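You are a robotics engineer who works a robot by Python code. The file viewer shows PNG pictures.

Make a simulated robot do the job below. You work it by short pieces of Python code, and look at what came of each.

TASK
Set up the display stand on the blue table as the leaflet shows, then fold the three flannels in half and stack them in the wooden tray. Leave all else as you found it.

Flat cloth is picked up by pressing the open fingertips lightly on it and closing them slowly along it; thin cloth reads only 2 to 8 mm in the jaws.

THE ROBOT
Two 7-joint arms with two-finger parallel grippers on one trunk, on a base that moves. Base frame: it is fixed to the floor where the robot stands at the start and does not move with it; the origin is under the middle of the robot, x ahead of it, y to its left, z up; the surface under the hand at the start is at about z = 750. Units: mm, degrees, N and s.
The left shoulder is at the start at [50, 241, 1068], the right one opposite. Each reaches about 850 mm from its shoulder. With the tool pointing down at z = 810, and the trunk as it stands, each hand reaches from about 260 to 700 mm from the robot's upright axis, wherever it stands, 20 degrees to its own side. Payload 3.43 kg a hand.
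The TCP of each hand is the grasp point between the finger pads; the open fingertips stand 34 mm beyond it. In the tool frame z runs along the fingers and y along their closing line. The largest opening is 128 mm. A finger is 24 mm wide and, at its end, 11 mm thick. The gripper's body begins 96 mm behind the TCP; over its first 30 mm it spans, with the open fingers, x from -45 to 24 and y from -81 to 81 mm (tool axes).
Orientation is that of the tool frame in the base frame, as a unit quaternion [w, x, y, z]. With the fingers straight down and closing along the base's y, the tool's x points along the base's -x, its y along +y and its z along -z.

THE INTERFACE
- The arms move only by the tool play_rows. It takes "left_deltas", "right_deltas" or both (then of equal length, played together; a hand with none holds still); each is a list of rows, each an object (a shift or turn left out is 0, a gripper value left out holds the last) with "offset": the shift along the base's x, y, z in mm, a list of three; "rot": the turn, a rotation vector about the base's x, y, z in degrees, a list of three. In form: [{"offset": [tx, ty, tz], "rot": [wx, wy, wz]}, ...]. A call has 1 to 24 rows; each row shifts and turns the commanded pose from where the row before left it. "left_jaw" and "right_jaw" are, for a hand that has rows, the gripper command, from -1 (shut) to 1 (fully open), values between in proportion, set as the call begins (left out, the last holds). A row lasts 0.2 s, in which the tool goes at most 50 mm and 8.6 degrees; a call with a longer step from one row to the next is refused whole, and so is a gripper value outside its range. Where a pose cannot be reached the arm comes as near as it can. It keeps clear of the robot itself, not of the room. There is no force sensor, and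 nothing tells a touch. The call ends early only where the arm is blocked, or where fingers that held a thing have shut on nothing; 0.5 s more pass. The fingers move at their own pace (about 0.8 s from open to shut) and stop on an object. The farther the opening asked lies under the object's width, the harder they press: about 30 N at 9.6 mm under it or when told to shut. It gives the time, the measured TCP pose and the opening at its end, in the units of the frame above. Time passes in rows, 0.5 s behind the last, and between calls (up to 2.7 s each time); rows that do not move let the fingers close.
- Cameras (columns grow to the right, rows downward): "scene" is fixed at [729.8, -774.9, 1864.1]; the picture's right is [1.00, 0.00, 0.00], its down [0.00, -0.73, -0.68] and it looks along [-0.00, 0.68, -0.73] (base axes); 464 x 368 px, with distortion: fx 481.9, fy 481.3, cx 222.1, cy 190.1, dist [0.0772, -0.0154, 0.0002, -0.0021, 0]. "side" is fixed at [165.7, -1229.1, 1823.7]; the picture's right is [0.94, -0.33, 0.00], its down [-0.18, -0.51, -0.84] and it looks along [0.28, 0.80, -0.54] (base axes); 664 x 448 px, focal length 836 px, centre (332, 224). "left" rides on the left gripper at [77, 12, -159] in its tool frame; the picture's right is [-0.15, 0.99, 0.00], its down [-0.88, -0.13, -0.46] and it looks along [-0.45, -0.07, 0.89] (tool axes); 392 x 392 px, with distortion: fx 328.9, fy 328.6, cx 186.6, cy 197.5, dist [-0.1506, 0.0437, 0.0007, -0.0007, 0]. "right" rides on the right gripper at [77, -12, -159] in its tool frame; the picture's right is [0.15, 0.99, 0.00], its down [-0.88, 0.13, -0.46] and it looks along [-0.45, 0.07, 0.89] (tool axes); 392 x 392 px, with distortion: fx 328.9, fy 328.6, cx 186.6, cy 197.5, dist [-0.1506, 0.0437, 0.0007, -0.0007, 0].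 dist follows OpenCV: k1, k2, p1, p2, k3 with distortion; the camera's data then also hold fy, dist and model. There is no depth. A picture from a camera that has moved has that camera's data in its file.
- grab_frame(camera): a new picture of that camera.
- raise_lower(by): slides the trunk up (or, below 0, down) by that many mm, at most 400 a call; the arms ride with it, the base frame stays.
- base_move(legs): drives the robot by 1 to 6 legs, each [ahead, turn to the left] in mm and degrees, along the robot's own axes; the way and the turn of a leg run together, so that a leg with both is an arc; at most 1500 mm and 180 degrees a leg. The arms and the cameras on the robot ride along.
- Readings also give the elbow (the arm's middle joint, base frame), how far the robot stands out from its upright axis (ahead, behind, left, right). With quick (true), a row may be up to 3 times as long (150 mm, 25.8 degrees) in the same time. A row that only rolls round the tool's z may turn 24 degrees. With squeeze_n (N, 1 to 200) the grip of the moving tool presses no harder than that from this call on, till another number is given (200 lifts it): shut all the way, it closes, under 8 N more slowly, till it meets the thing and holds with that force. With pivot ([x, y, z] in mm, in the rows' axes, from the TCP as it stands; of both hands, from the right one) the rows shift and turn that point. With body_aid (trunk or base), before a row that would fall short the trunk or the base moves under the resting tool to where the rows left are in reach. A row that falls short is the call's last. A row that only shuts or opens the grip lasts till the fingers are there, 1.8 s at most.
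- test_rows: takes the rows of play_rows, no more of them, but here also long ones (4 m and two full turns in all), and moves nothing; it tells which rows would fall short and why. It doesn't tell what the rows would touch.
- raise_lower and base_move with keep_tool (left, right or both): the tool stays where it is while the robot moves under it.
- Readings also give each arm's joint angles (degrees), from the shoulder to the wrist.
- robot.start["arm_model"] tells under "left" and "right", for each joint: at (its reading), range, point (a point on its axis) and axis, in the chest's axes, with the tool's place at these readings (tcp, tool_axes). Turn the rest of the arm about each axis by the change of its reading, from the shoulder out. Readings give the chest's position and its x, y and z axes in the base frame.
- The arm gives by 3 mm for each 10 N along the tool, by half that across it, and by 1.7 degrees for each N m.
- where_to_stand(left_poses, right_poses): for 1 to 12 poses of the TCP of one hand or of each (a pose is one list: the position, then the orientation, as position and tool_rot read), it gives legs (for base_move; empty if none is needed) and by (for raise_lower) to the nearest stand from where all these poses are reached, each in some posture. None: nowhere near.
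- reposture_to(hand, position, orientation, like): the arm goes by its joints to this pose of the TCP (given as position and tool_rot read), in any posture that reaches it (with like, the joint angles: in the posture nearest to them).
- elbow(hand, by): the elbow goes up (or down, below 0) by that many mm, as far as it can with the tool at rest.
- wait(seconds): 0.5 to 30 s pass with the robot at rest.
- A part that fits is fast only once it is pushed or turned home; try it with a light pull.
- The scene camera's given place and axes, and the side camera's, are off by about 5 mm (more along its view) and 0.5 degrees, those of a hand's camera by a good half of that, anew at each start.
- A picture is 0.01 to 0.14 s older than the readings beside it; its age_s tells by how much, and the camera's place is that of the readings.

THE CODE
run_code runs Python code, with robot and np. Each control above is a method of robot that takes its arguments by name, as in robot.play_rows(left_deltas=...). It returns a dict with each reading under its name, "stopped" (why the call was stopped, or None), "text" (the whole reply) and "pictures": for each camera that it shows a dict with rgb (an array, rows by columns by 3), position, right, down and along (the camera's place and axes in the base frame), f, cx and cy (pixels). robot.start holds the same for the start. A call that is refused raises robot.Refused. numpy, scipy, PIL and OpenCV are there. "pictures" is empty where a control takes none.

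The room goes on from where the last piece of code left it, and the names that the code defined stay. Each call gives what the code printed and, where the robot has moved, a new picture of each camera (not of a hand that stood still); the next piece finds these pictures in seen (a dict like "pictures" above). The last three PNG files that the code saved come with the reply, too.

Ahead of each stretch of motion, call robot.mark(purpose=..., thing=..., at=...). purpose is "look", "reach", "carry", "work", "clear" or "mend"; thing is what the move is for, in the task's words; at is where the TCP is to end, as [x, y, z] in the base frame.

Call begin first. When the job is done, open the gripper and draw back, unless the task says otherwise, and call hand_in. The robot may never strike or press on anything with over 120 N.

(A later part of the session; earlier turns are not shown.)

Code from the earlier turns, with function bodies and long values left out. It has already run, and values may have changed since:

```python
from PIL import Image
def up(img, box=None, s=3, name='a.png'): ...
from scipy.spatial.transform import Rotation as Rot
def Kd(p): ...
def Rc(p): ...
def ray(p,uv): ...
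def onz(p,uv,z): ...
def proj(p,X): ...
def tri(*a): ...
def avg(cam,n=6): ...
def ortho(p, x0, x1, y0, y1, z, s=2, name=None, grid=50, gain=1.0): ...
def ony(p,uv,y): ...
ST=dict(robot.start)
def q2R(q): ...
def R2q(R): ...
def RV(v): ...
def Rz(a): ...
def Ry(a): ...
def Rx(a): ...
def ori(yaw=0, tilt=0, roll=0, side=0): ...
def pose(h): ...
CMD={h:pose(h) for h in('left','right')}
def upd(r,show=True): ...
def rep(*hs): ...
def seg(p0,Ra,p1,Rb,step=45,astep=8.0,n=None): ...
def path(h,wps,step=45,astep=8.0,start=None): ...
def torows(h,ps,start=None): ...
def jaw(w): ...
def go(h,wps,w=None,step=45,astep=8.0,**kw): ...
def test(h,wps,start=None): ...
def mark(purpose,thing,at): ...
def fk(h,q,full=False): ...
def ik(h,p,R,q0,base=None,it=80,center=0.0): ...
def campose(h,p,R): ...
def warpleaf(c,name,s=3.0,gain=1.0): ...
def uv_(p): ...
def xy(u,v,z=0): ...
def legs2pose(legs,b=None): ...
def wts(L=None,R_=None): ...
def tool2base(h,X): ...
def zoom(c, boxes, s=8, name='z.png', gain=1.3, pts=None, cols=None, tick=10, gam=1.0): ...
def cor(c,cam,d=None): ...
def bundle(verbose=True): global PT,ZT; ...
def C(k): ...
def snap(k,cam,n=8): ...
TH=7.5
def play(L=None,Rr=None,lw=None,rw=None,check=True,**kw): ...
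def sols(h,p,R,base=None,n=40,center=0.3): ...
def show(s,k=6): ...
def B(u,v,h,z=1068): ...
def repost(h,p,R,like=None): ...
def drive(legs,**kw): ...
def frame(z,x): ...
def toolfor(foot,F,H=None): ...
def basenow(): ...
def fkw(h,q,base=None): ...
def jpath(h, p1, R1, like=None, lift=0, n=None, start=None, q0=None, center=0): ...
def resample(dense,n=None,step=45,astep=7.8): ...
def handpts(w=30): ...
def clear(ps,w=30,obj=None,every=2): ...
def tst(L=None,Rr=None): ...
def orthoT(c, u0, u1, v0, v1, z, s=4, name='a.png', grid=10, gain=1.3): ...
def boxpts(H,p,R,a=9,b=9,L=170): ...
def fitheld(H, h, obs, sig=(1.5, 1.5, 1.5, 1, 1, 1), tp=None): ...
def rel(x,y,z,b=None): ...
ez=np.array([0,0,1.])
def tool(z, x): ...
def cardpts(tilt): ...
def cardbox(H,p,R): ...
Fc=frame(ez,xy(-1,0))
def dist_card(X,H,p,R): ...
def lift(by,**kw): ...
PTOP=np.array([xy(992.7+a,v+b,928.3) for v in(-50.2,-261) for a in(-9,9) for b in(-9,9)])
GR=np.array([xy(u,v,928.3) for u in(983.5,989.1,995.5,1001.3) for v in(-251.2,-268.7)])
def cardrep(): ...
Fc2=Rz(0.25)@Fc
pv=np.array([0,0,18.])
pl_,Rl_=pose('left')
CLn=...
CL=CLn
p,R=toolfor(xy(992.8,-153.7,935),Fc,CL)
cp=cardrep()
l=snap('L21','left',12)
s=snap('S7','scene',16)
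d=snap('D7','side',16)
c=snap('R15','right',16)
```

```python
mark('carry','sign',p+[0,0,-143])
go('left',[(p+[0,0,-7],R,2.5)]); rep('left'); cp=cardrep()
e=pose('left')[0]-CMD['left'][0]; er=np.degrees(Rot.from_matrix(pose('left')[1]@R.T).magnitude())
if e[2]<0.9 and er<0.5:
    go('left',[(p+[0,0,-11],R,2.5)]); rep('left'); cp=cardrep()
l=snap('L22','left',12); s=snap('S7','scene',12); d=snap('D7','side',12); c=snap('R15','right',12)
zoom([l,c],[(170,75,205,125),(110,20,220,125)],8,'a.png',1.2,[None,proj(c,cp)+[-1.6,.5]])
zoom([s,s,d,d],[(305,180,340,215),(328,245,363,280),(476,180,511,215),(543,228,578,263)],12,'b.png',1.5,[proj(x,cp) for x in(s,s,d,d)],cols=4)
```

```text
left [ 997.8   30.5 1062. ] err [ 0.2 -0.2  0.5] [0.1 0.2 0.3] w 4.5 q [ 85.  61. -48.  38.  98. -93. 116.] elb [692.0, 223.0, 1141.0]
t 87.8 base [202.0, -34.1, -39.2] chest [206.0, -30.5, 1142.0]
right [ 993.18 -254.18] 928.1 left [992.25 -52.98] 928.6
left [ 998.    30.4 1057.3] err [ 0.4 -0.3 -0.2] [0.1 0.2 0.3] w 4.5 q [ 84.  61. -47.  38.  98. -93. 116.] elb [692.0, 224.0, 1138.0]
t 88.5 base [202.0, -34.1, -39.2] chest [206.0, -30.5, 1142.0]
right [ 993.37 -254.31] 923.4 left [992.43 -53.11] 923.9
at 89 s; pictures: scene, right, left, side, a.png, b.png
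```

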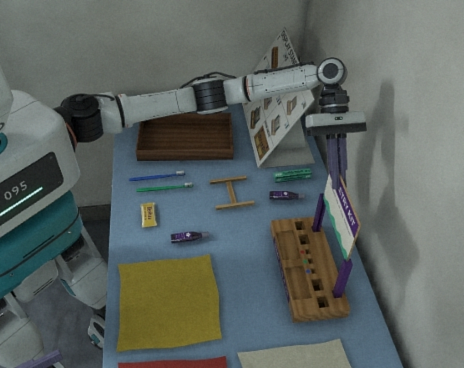

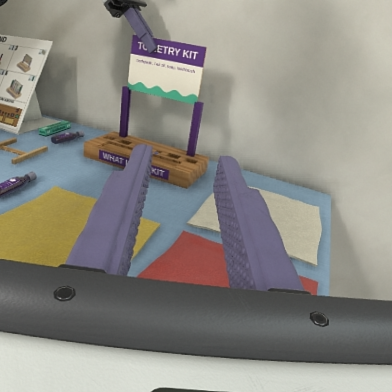

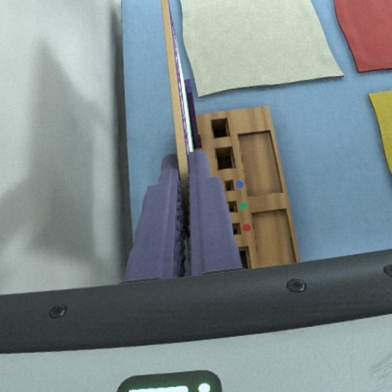

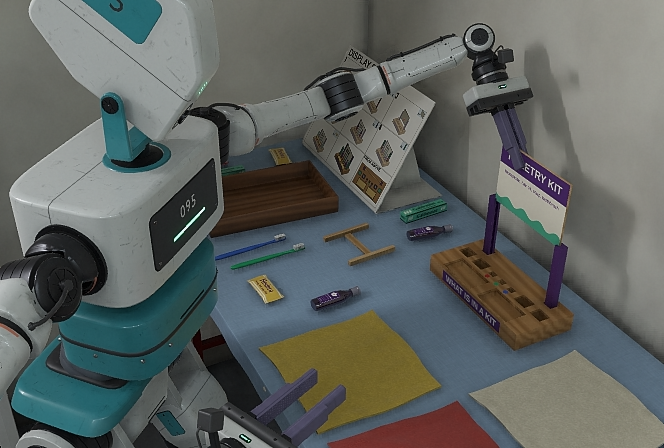

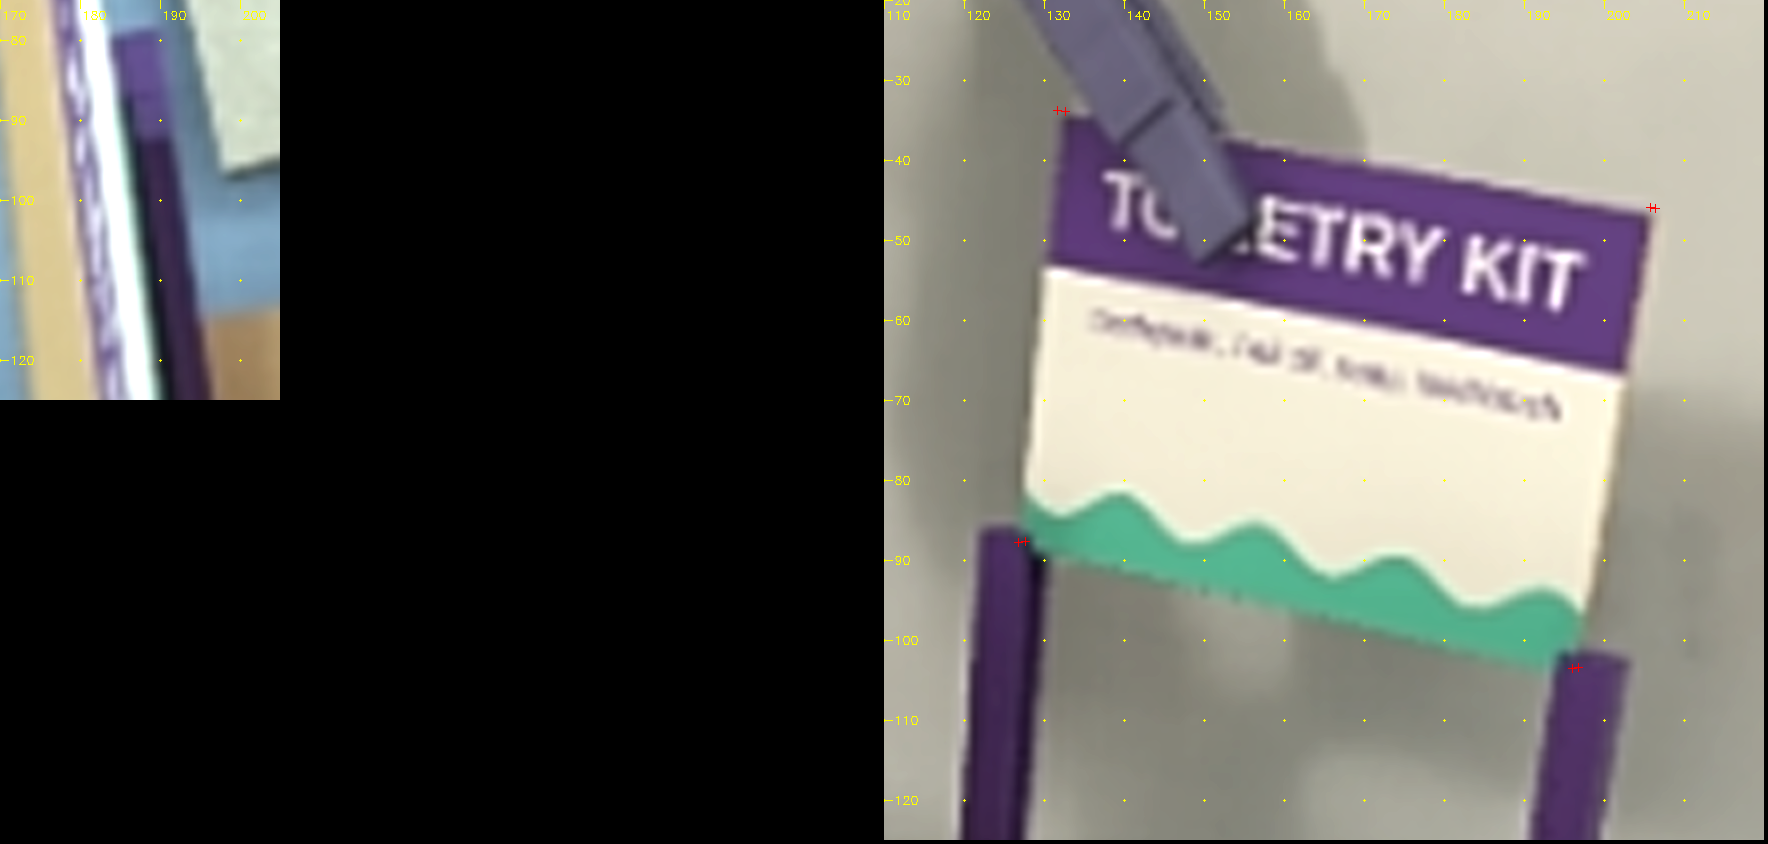

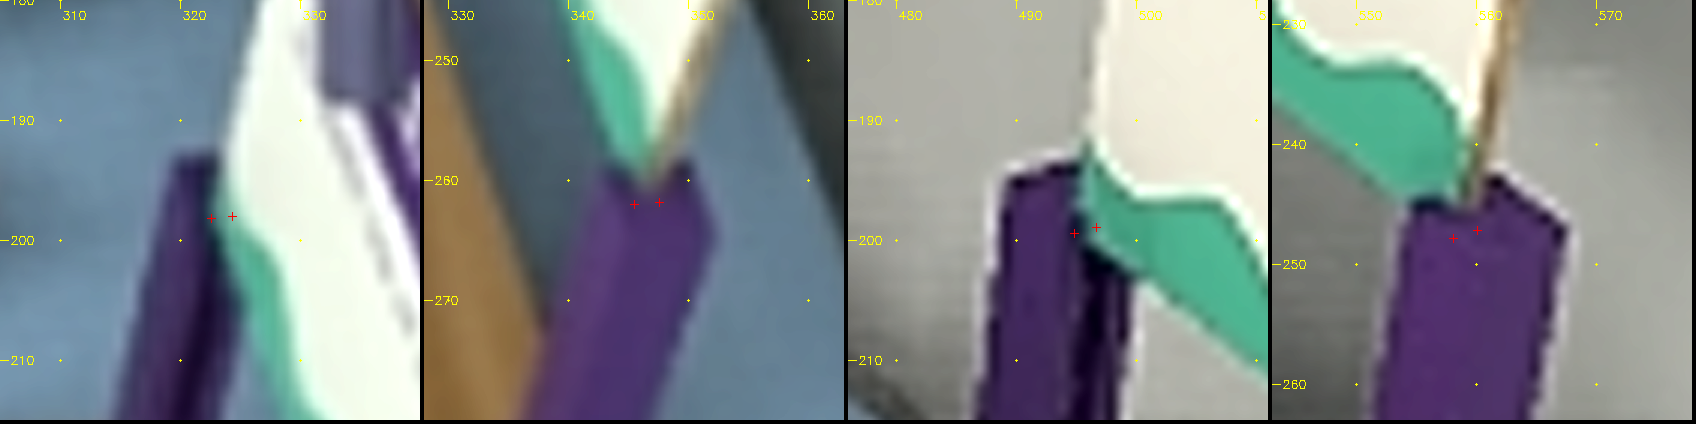

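```python
go('left',[(p+[0,0,-70],R,15)]); rep('left'); cardrep()
e=pose('left')[0]-CMD['left'][0]; assert np.abs(e).max()<1.5
go('left',[(p+[0,0,-135],R,17),(p+[0,0,-144.5],R,3.2)]); rep('left'); cp=cardrep()
l=snap('L22','left'); s=snap('S7','scene'); d=snap('D7','side'); c=snap('R15','right')
zoom([c,d],[(80,70,220,190),(440,170,590,330)],6,'a.png',1.4)
```

```text
left [997.4  30.5 998.1] err [-0.2 -0.2 -0.4] [0.1 0.2 0.3] w 4.5 q [ 73.  63. -45.  43. 102. -86. 114.] elb [685.0, 237.0, 1110.0]
t 89.7 base [202.0, -34.1, -39.2] chest [206.0, -30.5, 1142.0]
right [ 992.79 -254.13] 864.2 left [991.85 -52.93] 864.7
left [997.9  30.4 924.6] err [ 0.3 -0.3  0.6] [-0.1  0.2  0.2] w 4.5 q [ 63.  63. -46.  41. 109. -79. 108.] elb [680.0, 240.0, 1085.0]
t 91.4 base [202.0, -34.1, -39.2] chest [205.8, -30.4, 1143.1]
right [ 993.11 -254.72] 791.2 left [992.44 -53.52] 791.1
at 91 s; pictures: scene, right, left, side, a.png
```

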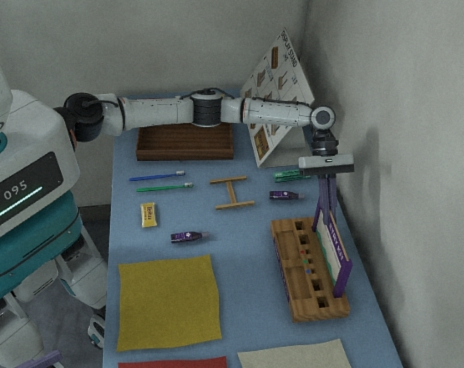

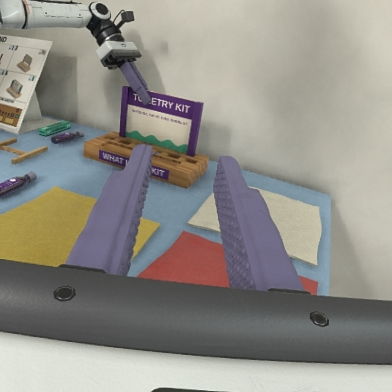

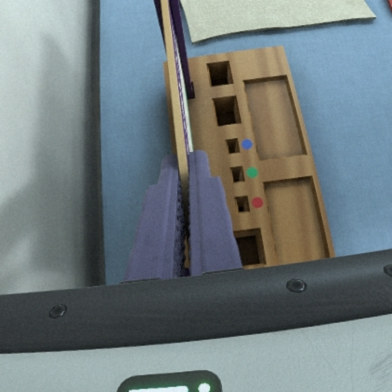

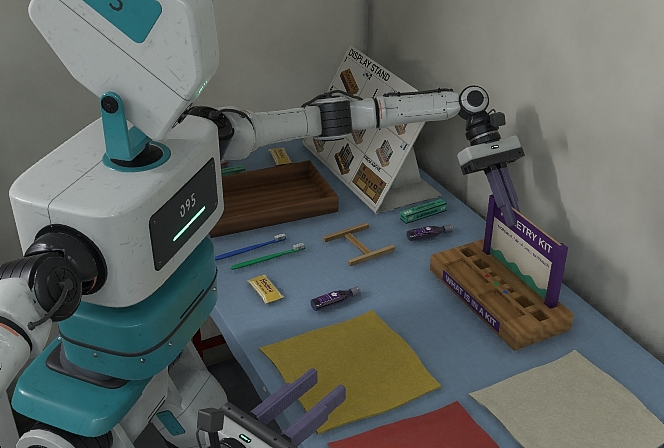

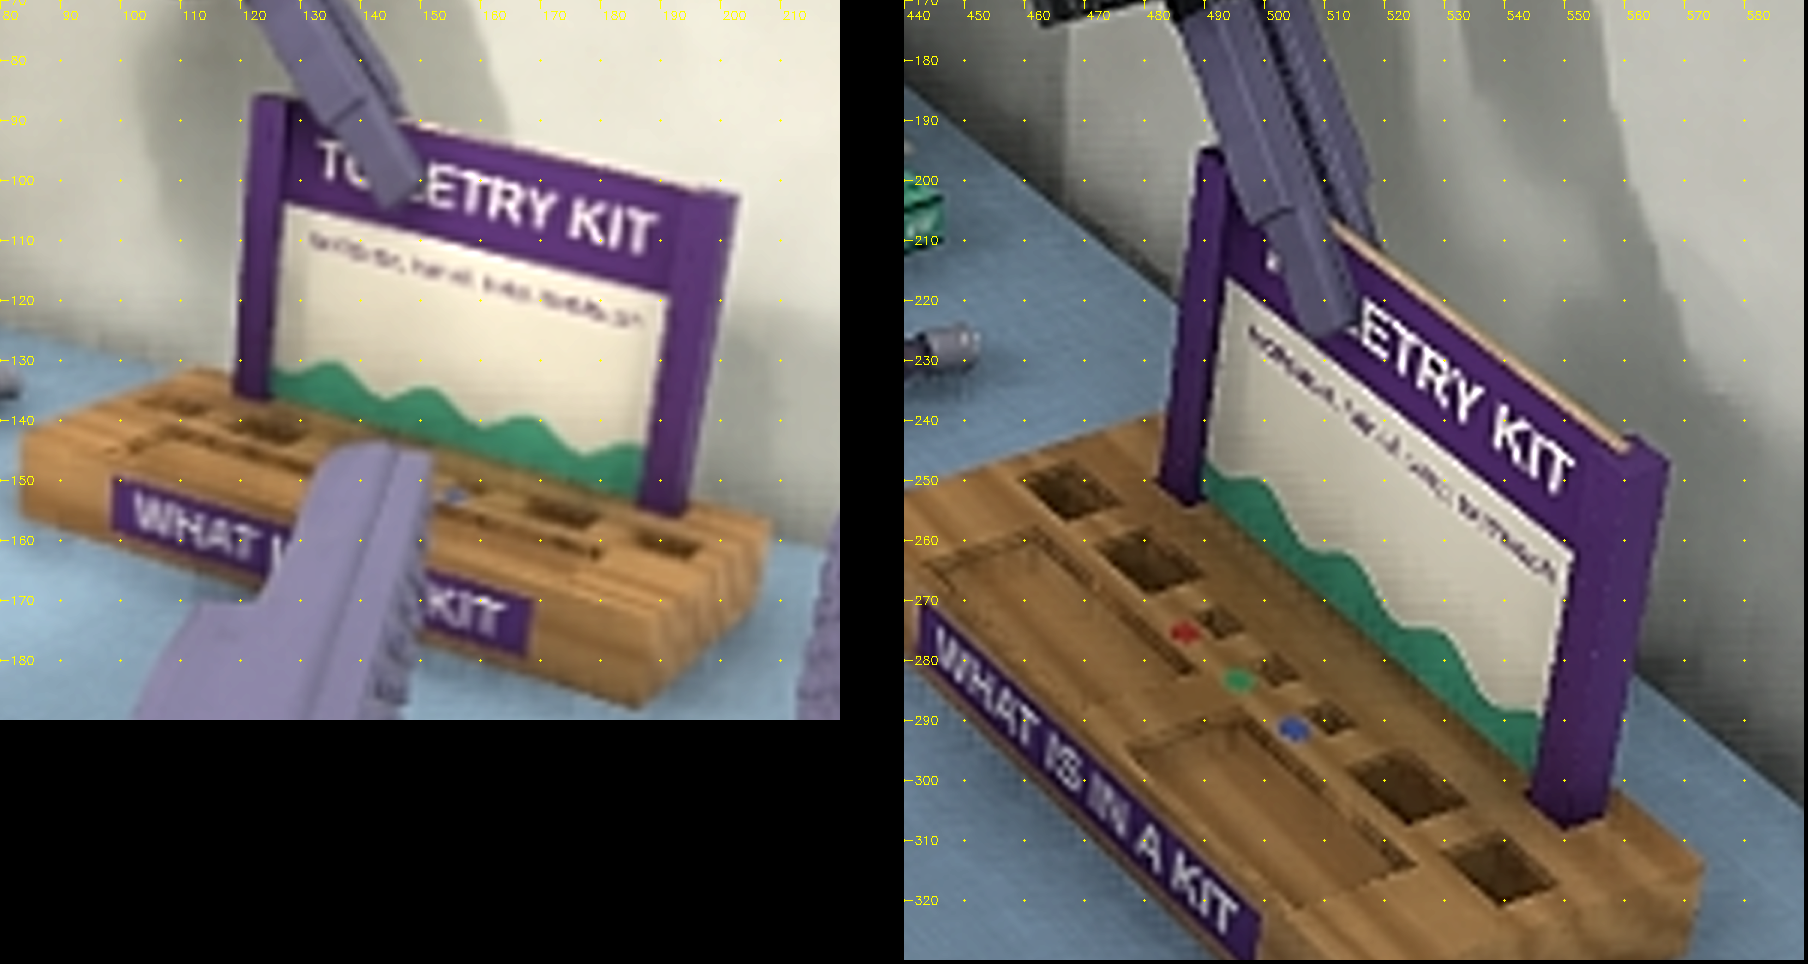

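```python
p0,R=CMD['left']
mark('clear','sign',p0-R[:,2]*50+[0,0,20])
go('left',[(p0,R)],w=34)
l=snap('L23','left',10)
orthoT(C('L22'),865,1000,-315,-60,790.3,6,'a.png',10,1.6)
A=orthoT(C('L13'),400,860,560,760,758,3,None,20,1.5); Bq=orthoT(C('L12'),400,860,560,760,758,3,None,20,1.5)
Image.fromarray(np.hstack([A,Bq])).save('b.png')
orthoT(C('L0'),430,690,160,330,757,5,'c.png',10,1.3)
```

```text
at 93 s; pictures: scene, left, side, a.png, b.png, c.png
```

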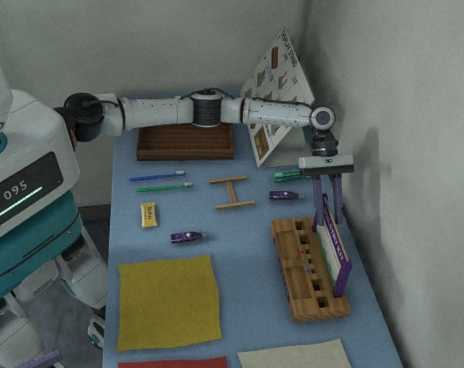

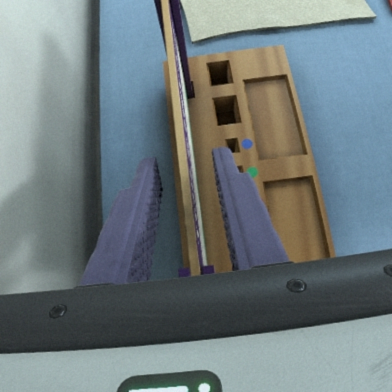

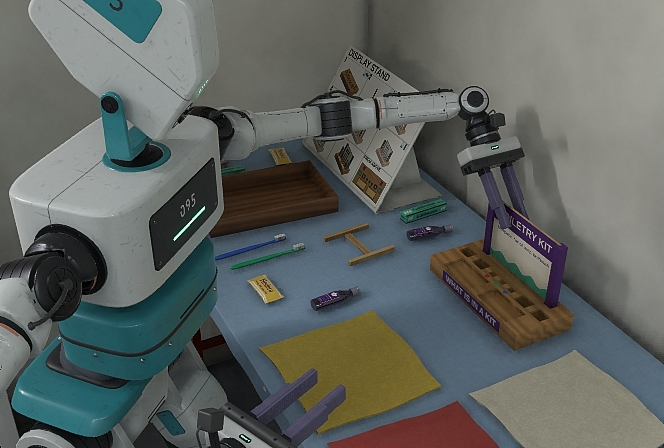

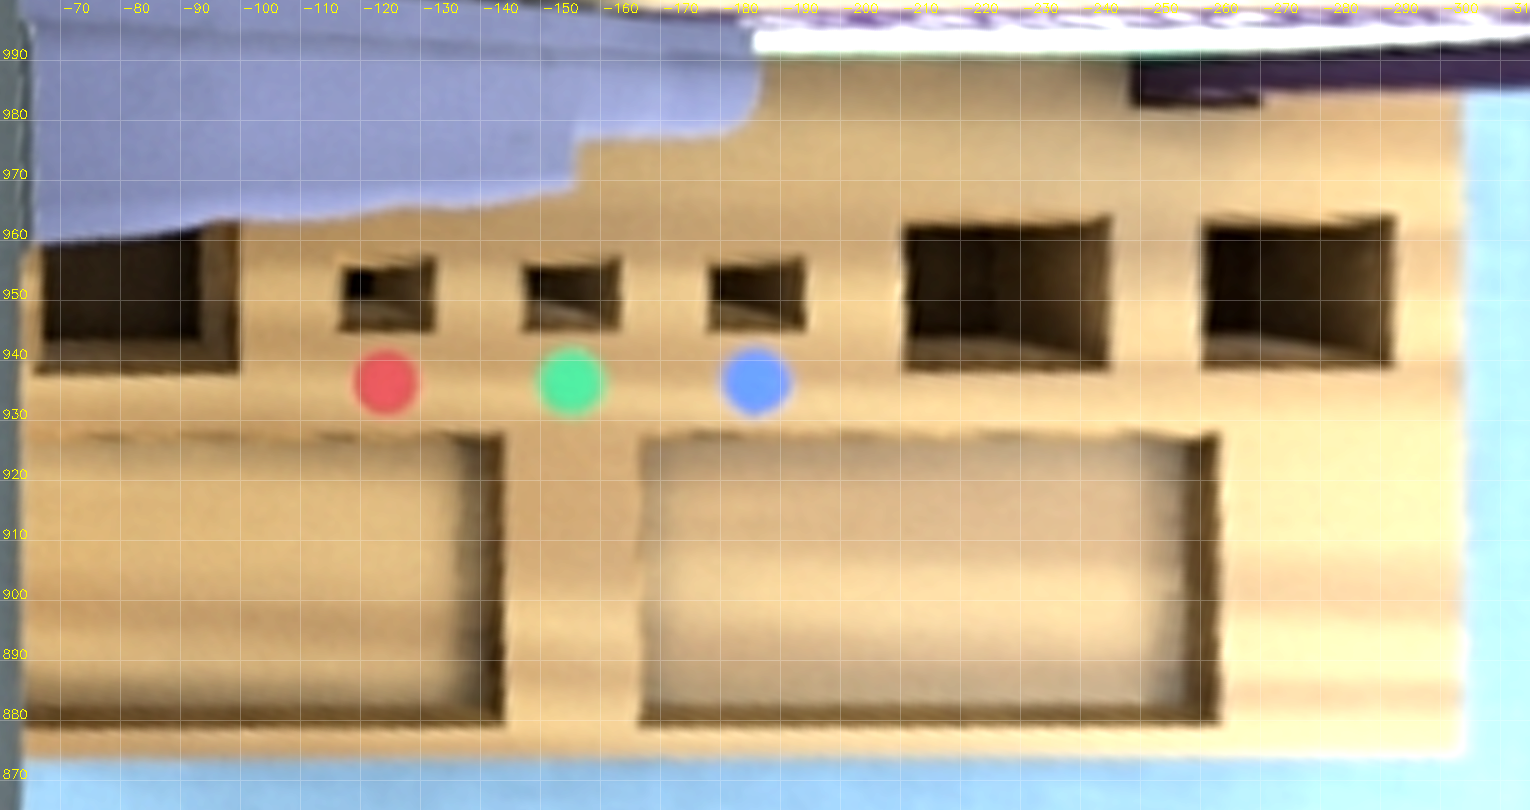

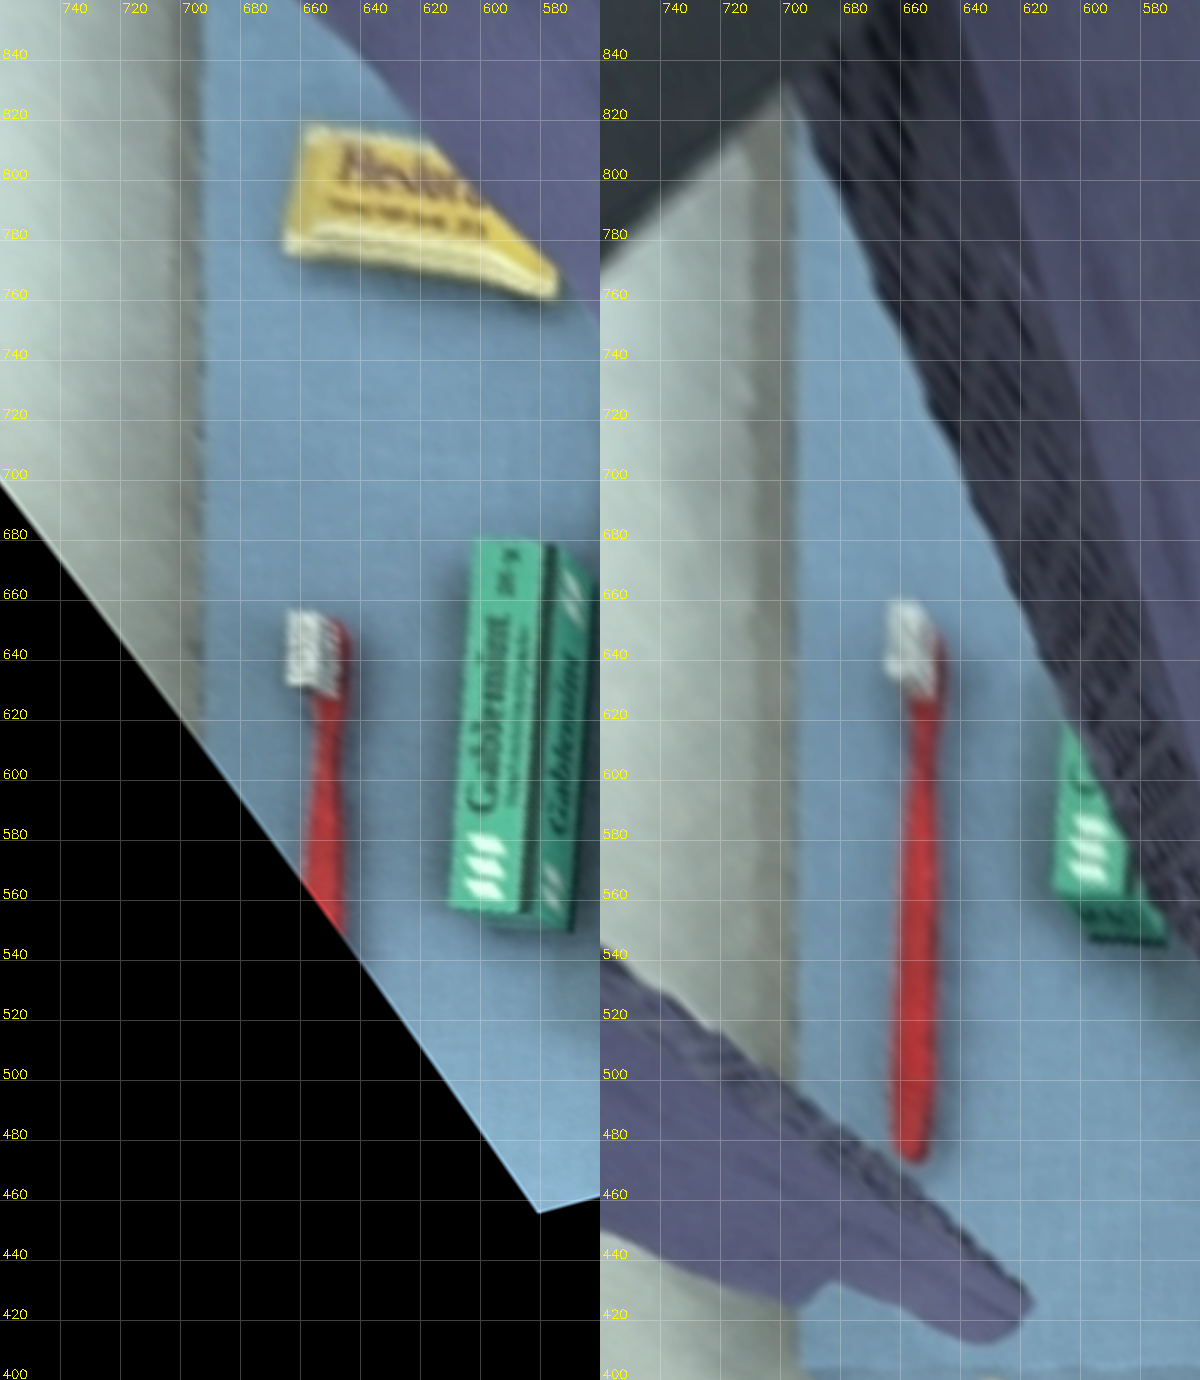

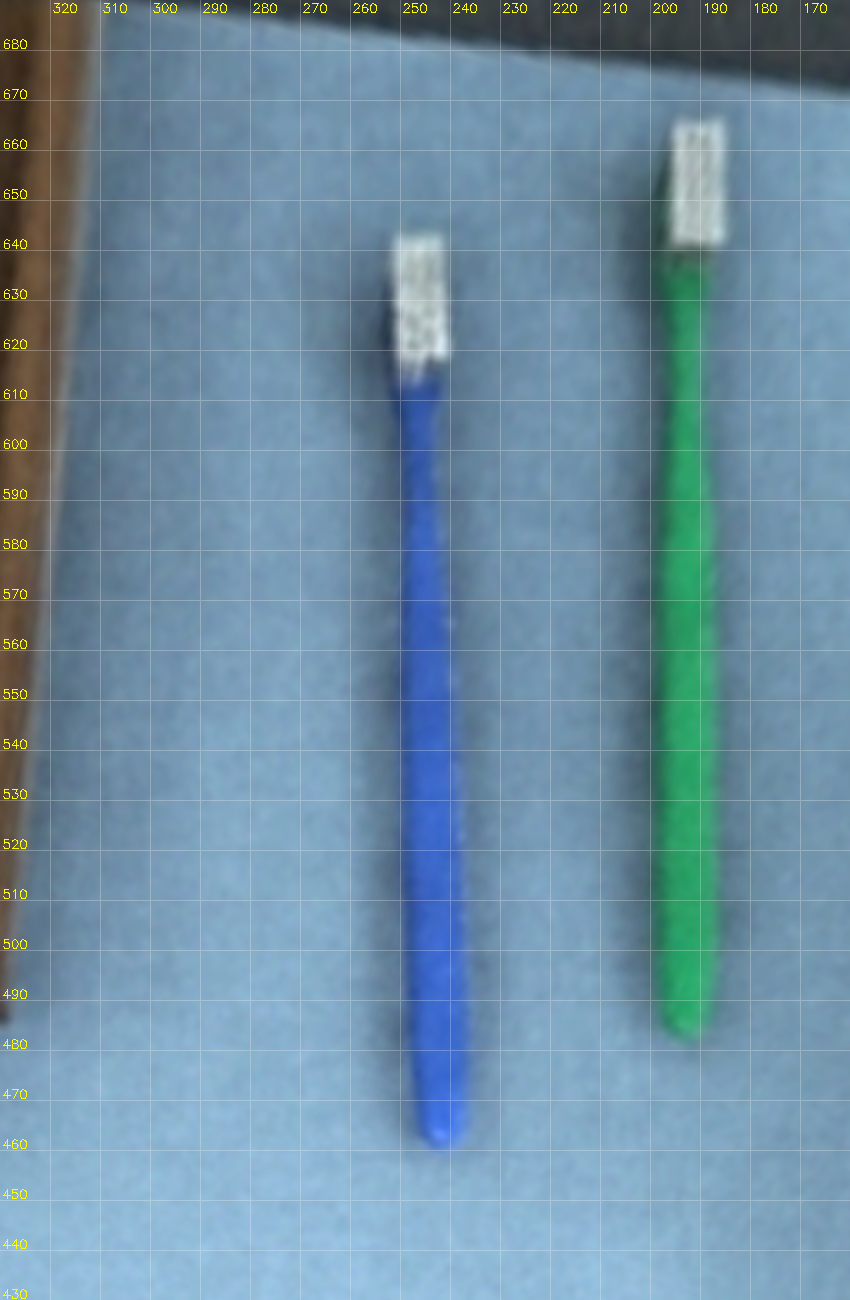

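```python
ZB=790.6
HOLE=dict(red=xy(951,-124.5,ZB),green=xy(951,-155.3,ZB),blue=xy(951,-186.2,ZB),botL=xy(951,-82.8,ZB),botR=xy(951,-227.9,ZB),carL=xy(951,-33.8,ZB),carR=xy(951,-276.8,ZB))
FU=frame(ez,xy(-1,0))
def graspAt(pt,yaw,tilt,zlow,side=0,roll=0):
    # TCP so that the lowest fingertip corner is over pt (xy) at height zlow
    R=ori(yaw,tilt,roll,side); cs=np.array([[x,0,34.] for x in(-12,12)])@R.T; k=cs[np.argmin(cs[:,2])] if abs(tilt)>1 else cs.mean(0)
    return np.array([pt[0],pt[1],zlow])-k,R
gG=graspAt(xy(578,192.8),TH+.2,-20,752)
print('grasp',uv_(gG[0]),gG[0][2]); show(sols('left',*gG,None,30),6)
HG=(gG[1].T@(xy(483,192.6,755)-gG[0]),gG[1].T@frame(Rz(TH+.2)@[1,0,0],ez))
print('insert'); show(sols('left',*toolfor(HOLE['green'],FU,HG),None,30),6)
print(ST['left_joint angles'])
zoom(C('L15'),[(190,220,330,265)],10,'a.png',1.3); zoom([C('R12'),C('R13')],[(30,195,150,255),(50,180,180,235)],7,'b.png',1.6)
```

```text
grasp [578.35237128 192.80123001] 788.0537908266289
   [ 88.  14. 118. 126.  87.  68.  91.] marg 18 elb [ 680.    4. 1123.]
   [ 34. 121. -91. 126. 104. -47.  38.] marg 18 elb [ 504.  386. 1261.]
   [ 86.  13. 118. 126. -91. -71. -89.] marg 18 elb [ 6.770e+02 -1.000e+00  1.112e+03]
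   [  35.  121.  -92.  126.  -76.   48. -141.] marg 18 elb [ 503.  387. 1260.]
   [-42. 138. -57. 126.  28.  20. 131.] marg 9 elb [ 652.  195. 1298.]
   [ -59.   34.   55.  126.   72. -109.   37.] marg 6 elb [ 353.  397. 1007.]
insert
   [ 12.  15.  -1. 104. -37. -68.  50.] marg 38 elb [508. 128. 854.]
   [ 48.  58. -70. 104.  -5. -88. 100.] marg 27 elb [ 661.  227. 1027.]
   [  12.   13.    0.  104.  142.   67. -132.] marg 22 elb [502. 121. 852.]
[63.1, 62.6, -46.5, 41.4, 108.9, -78.5, 107.5]
at 93 s; pictures: a.png, b.png
```

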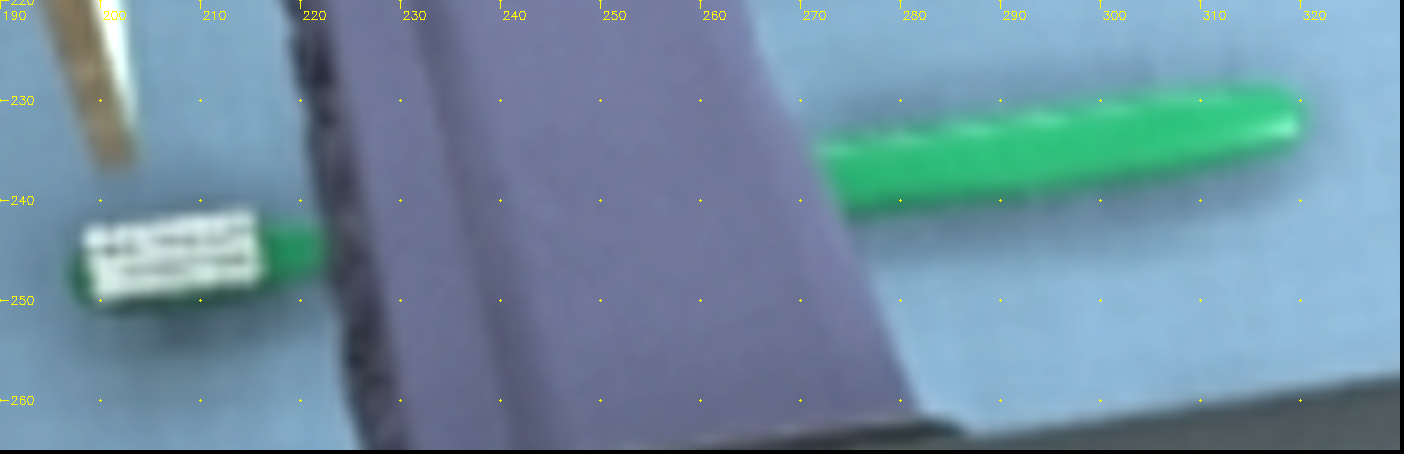

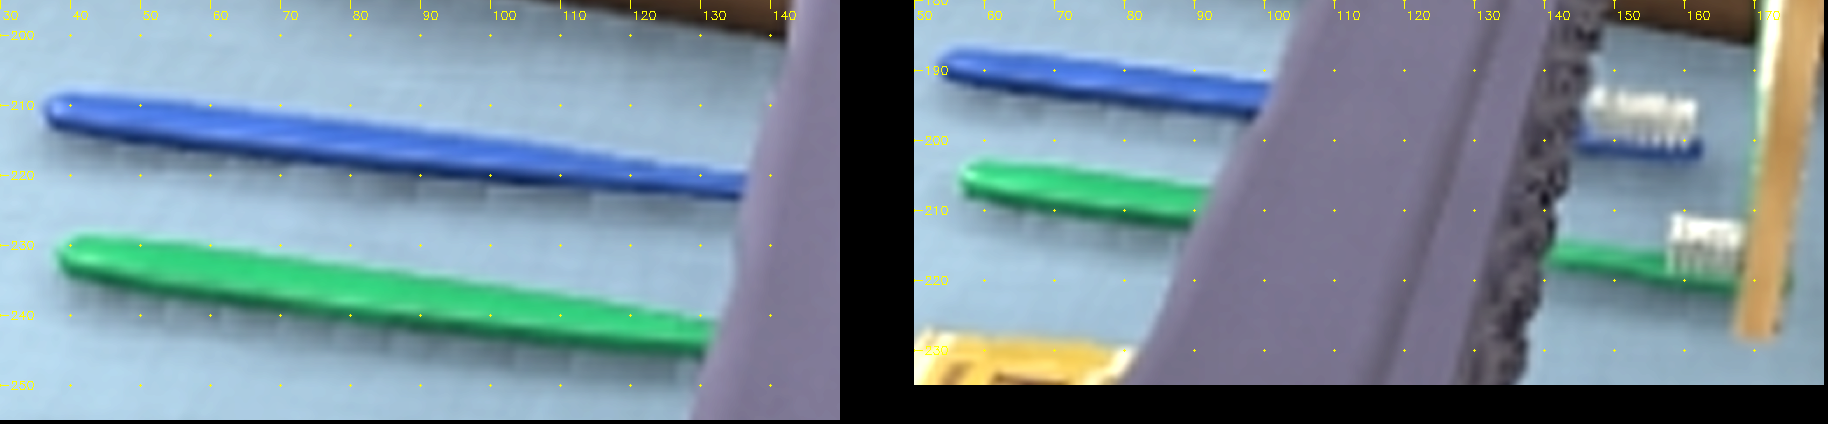

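```python
for hd in(-15,-22):
  bb=B(200,-57,hd,1073); print('heading',hd)
  print('grasp'); show(sols('left',*gG,bb,20),3)
  print('insert blue'); show(sols('left',*toolfor(HOLE['blue']+[0,0,-30],FU,HG),bb,20),3)
  gR=graspAt(xy(548,654),TH-30,-40,752,side=8); print('red',np.round(gR[1][:,2],2)); show(sols('left',*gR,bb,20),3)
X=handpts(20)@gR[1].T+gR[0]; print((X@Rz(TH))[:,1].max())
for k in('L12','L13','L0'):
    print(k)
zoom([C('L12'),C('L0')],[(150,0,392,260),(270,0,392,130)],4,'a.png',1.4)
```

```text
heading -15
grasp
   [ -43.  121.   18.  116.  -63.   68. -133.] marg 23 elb [ 446.  447. 1179.]
   [  78.   76.  -89.  116.  -81.   93. -125.] marg 22 elb [ 415.  484. 1055.]
   [ 70.  76. -80. 116.  98. -95.  55.] marg 20 elb [ 413.  485. 1045.]
insert blue
   [ 65.   4. -75.  64.  -7. -73.  83.] marg 27 elb [568. 169. 946.]
   [ 52.  -2. -51.  64. -26. -69.  68.] marg 21 elb [532. 141. 893.]
   [  93.   -1. -124.   64. -150.   67.  -66.] marg 14 elb [ 592.  142. 1077.]
red [-0.55  0.34 -0.76]
   [67. 28. 90. 63. 75. 74. 82.] marg 41 elb [549. 333. 969.]
   [ 59.  29.  83.  63. -93. -81. -99.] marg 34 elb [534. 337. 941.]
   [-28.  99. -11.  63.  85. -86. -35.] marg 29 elb [ 366.  501. 1105.]
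heading -22
grasp
   [ 63.  89. -76. 122.  99. -91.  55.] marg 22 elb [ 417.  484. 1066.]
   [-22. 106.  -0. 122. 108. -75.  51.] marg 22 elb [ 437.  467. 1144.]
   [  26.   88.  -37.  122.  -81.   93. -125.] marg 22 elb [ 416.  484. 1059.]
insert blue
   [ 64.  15. -75.  75.  -6. -79.  85.] marg 36 elb [597. 183. 944.]
   [ 46.   5. -44.  75. -28. -73.  65.] marg 28 elb [544. 144. 869.]
   [  39.   -5.  -27.   75.  140.   65. -127.] marg 18 elb [506. 102. 845.]
red [-0.55  0.34 -0.76]
   [64. 36. 95. 66. 77. 72. 78.] marg 43 elb [571. 330. 967.]
   [ -1. 105. -54.  66.  98. -75. -36.] marg 40 elb [ 403.  481. 1138.]
   [  57.   36.   90.   66.  -94.  -78. -103.] marg 37 elb [558. 332. 942.]
680.6811204030269
L12
L13
L0
at 93 s; pictures: a.png
```

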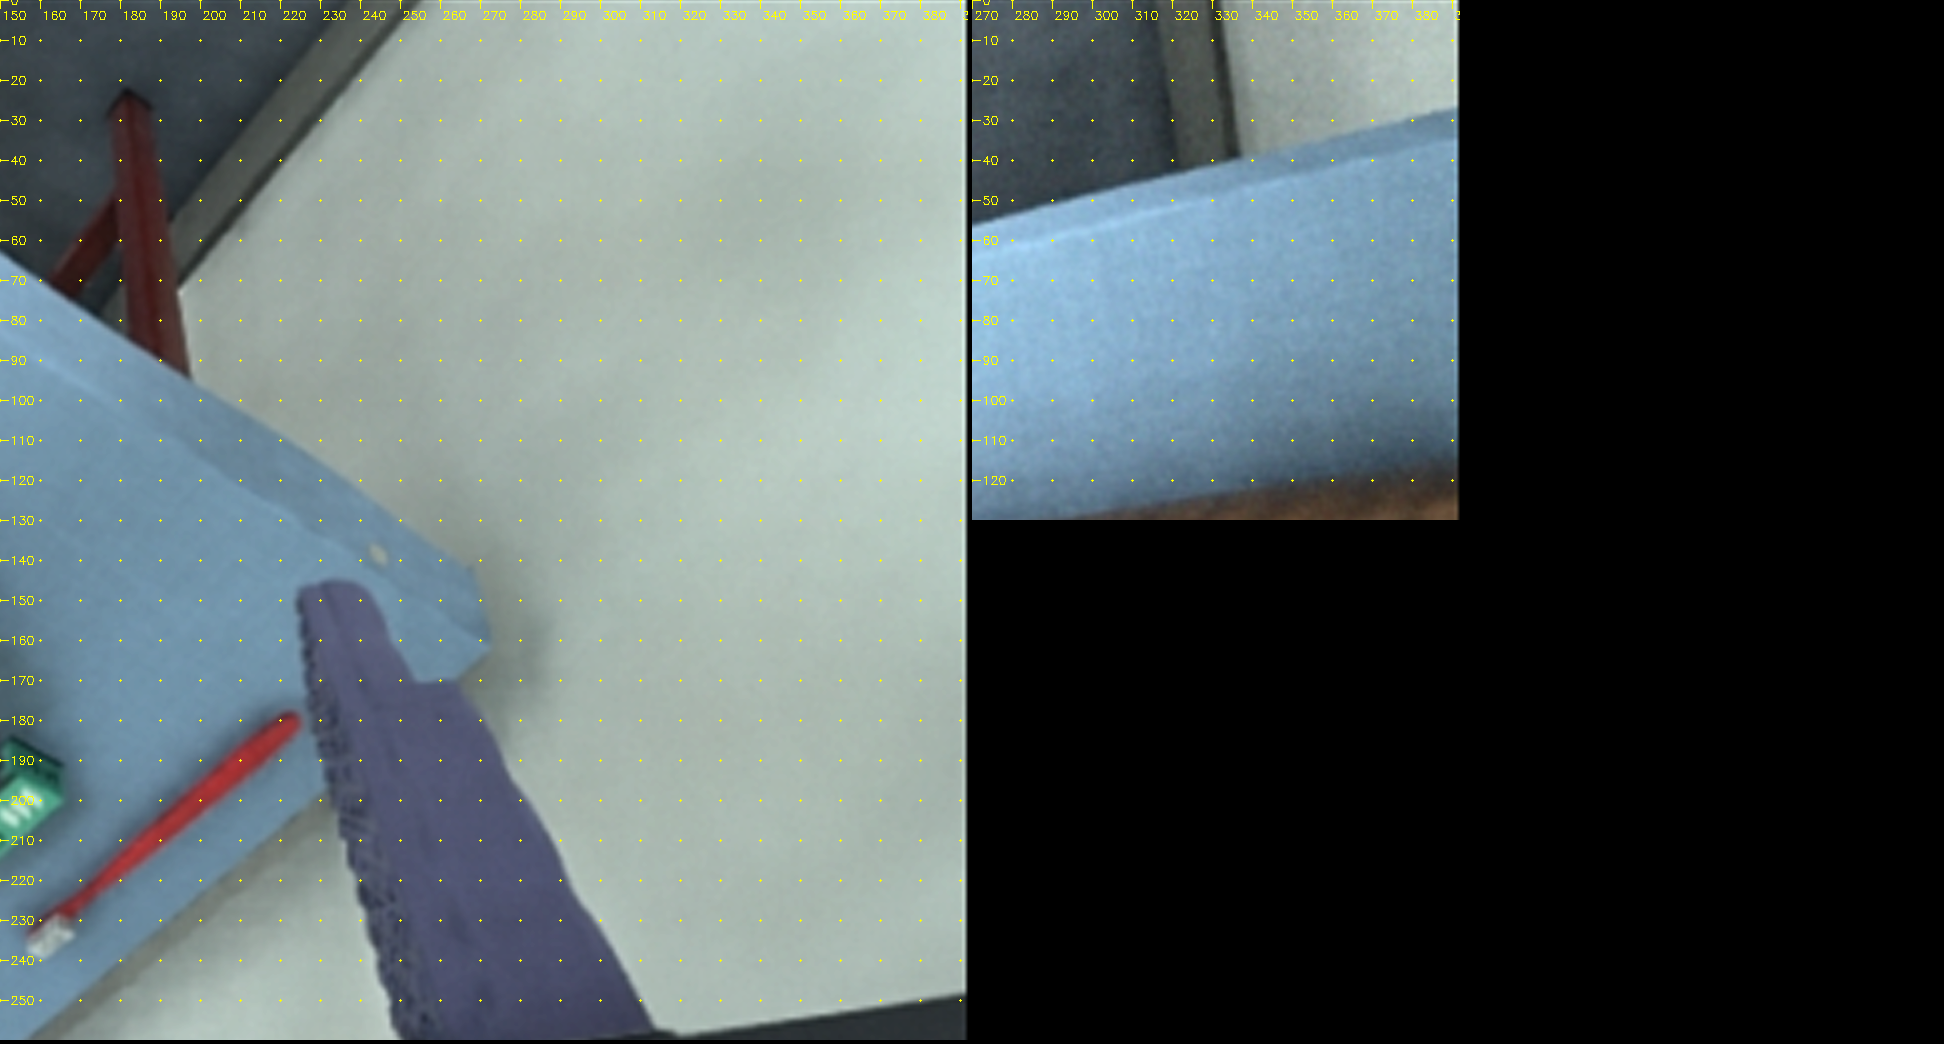

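```python
print('skirting',[uv_(onz(C('L12'),u,0)).round() for u in[(213,30),(238,1),(194,53)]],[uv_(onz(C('L0'),u,0)).round() for u in[(316.5,2),(321,42)]])
bn=basenow(); dh=(-18+TH)-bn[2]; ctr=np.array([bn[0],bn[1],0])
def before(p,R,dh,dz=0): return ctr+Rz(-dh)@(p-ctr)-[0,0,dz],Rz(-dh)@R
preG=(gG[0]+[0,0,45],gG[1])
pb=before(*preG,dh,-70)
p0,R=CMD['left']
a=path('left',[(p0-R[:,2]*45+[0,0,22],R,35)])
b=jpath('left',*pb,like=[70,80,-80,118,98,-95,55],start=a[-1],lift=45)
clear(a+b,34,every=2)
mark('reach','green toothbrush',gG[0])
play(a+b); rep('left')
drive([[0,dh]]); lift(-70); rep()
l=snap('L24','left',10)
orthoT(l,460,680,160,270,756,5,'a.png',10,1.3)
```

```text
skirting [array([458., 729.]), array([337., 733.]), array([560., 727.])] [array([356., 727.]), array([482., 723.])]
ik [  74.   82.  -77.  120.  104. -100.   57.] err 0.0 marg 15
 0 tcp uv [993. -84.] z 951 | hand zmin 919 umax 1074 v -115..148
 2 tcp uv [977. -78.] z 989 | hand zmin 956 umax 1067 v -110..148
 4 tcp uv [941. -92.] z 1005 | hand zmin 970 umax 1045 v -128..116
 6 tcp uv [901. -99.] z 1012 | hand zmin 975 umax 1012 v -138..90
 8 tcp uv [ 857. -100.] z 1009 | hand zmin 971 umax 973 v -139..63
10 tcp uv [812. -93.] z 997 | hand zmin 959 umax 936 v -146..37
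12 tcp uv [766. -80.] z 975 | hand zmin 938 umax 900 v -146..24
14 tcp uv [720. -60.] z 948 | hand zmin 912 umax 857 v -142..27
16 tcp uv [674. -34.] z 918 | hand zmin 882 umax 808 v -137..40
17 tcp uv [652. -20.] z 903 | hand zmin 867 umax 786 v -131..46
left [648.2  66.1 903.4] err [-0.7  0.4  0.3] [ 0.1 -0.2 -0.1] w 34.3 q [  55.   82.  -56.  121.  102. -103.   58.] elb [634.0, 324.0, 1118.0]
t 96.6 base [202.0, -34.1, -39.2] chest [205.9, -30.5, 1143.3]
base [205.8, -32.4, -10.7] uv [200. -59.] rel -18.2 chest [205.9, -30.4, 1143.3] out [460.0, 280.0, 610.0, 610.0]
chest [205.8, -30.5, 1073.5]
left [548.9 265.3 833.4] err [0. 0. 0.] [0. 0. 0.] w 34.3 q [  57.   82.  -58.  120.  102. -103.   58.] elb [413.0, 485.0, 1049.0]
right [ 584.4 -275.7  936. ] err [0. 0. 0.] [0. 0. 0.] w 40.2 q [  24.   80.  -45.  117.    1.   37. -114.] elb [193.0, -582.0, 1016.0]
t 100.0 base [205.8, -32.4, -10.7] chest [205.8, -30.5, 1073.5]
at 100 s; pictures: scene, right, left, side, a.png
```

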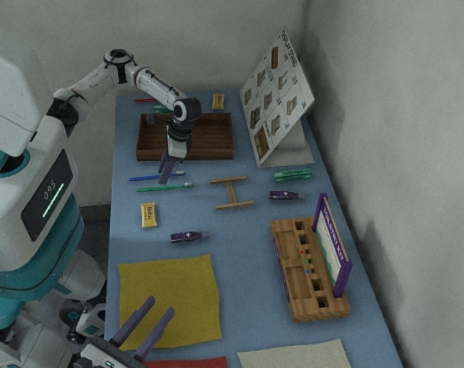

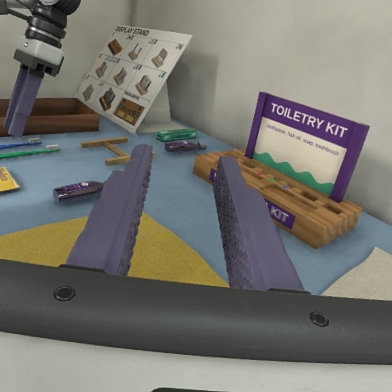

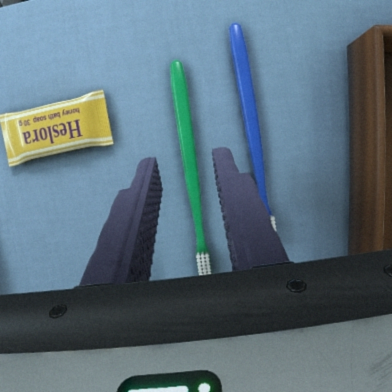

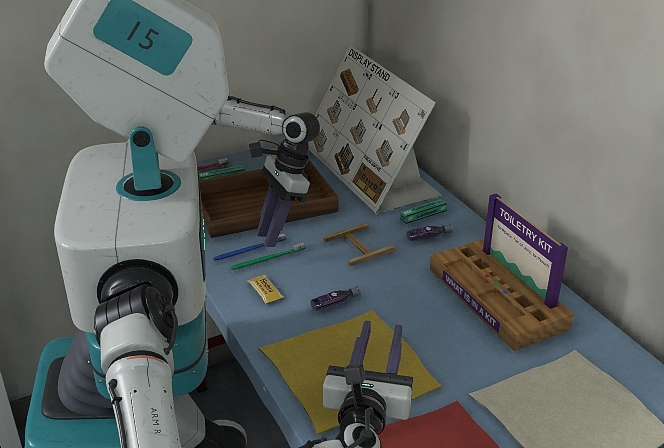

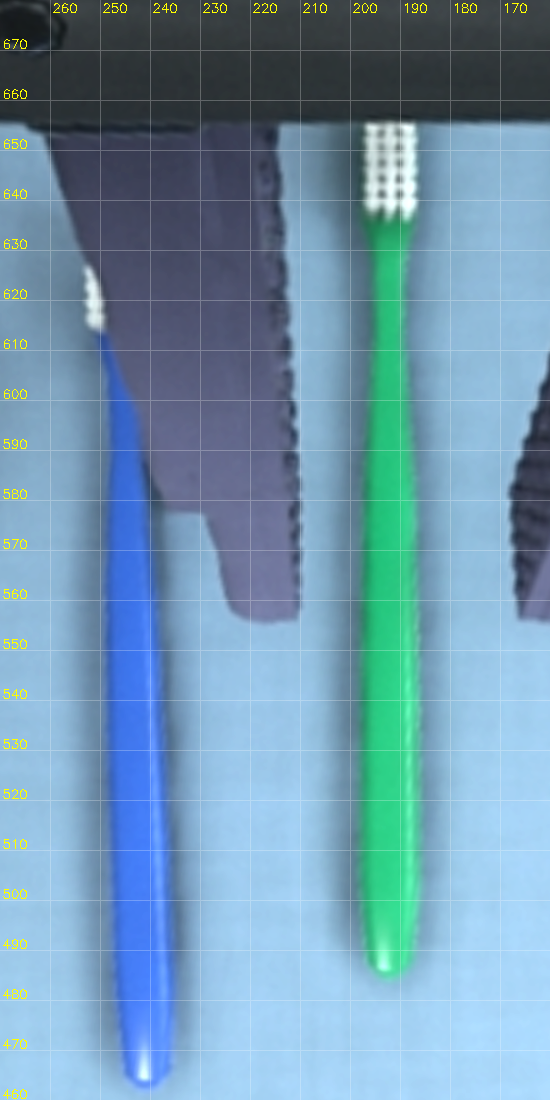

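```python
gG=graspAt(xy(569,191.9),TH+0.1,-20,752)
go('left',[(gG[0]+[0,0,10],gG[1],35),(gG[0],gG[1],5)],w=24); rep('left')
go('left',[(None,None),(None,None),(None,None)],w=0,squeeze_n=15); rep('left')
G=pose('left'); HG=(G[1].T@(xy(484.5,191.9,755)-G[0]),G[1].T@frame(Rz(TH+.1)@[1,0,0],ez))
l1=snap('L25','left')
mark('carry','green toothbrush',toolfor(HOLE['green']+[0,0,-30],FU,HG)[0])
go('left',[(gG[0]+[0,0,15],None,15),(gG[0]+xy(15,-15,70),None)]); rep('left')
l=snap('L26','left'); s=snap('S8','scene'); d=snap('D8','side'); c=snap('R16','right')
def axpts(H,p,R,L=(0,178)): return np.array([p+R@(H[0]+H[1]@np.array([0,0,z])) for z in L])
ap=axpts(HG,*pose('left'))
zoom([l1,l,d,c],[(140,20,240,280),(140,20,240,280),(210,190,330,270),(0,80,100,170)],4,'a.png',1.3,[proj(l1,axpts(HG,*G))]+[proj(x,ap) for x in(l,d,c)])
```

```text
left [539.5 264.9 787.4] err [ 0.1  0.3 -0.7] [ 0.2 -0.1  0.1] w 24.5 q [ 52.  82. -62. 121.  97. -95.  56.] elb [409.0, 487.0, 1044.0]
t 101.2 base [205.8, -32.4, -10.7] chest [205.9, -30.5, 1073.4]
left [539.5 264.8 787.4] err [ 0.1  0.2 -0.7] [ 0.2 -0.1  0.1] w 10.5 q [ 52.  82. -62. 121.  97. -95.  56.] elb [409.0, 487.0, 1044.0]
t 102.7 base [205.8, -32.4, -10.7] chest [205.9, -30.5, 1073.4]
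left [556.4 251.3 858.1] err [ 0.1 -0.4  0. ] [ 0.2 -0.1  0.1] w 10.5 q [  60.   78.  -55.  120.  105. -108.   62.] elb [430.0, 477.0, 1043.0]
t 103.8 base [205.8, -32.4, -10.7] chest [206.0, -30.4, 1073.4]
at 104 s; pictures: scene, right, left, side, a.png
```

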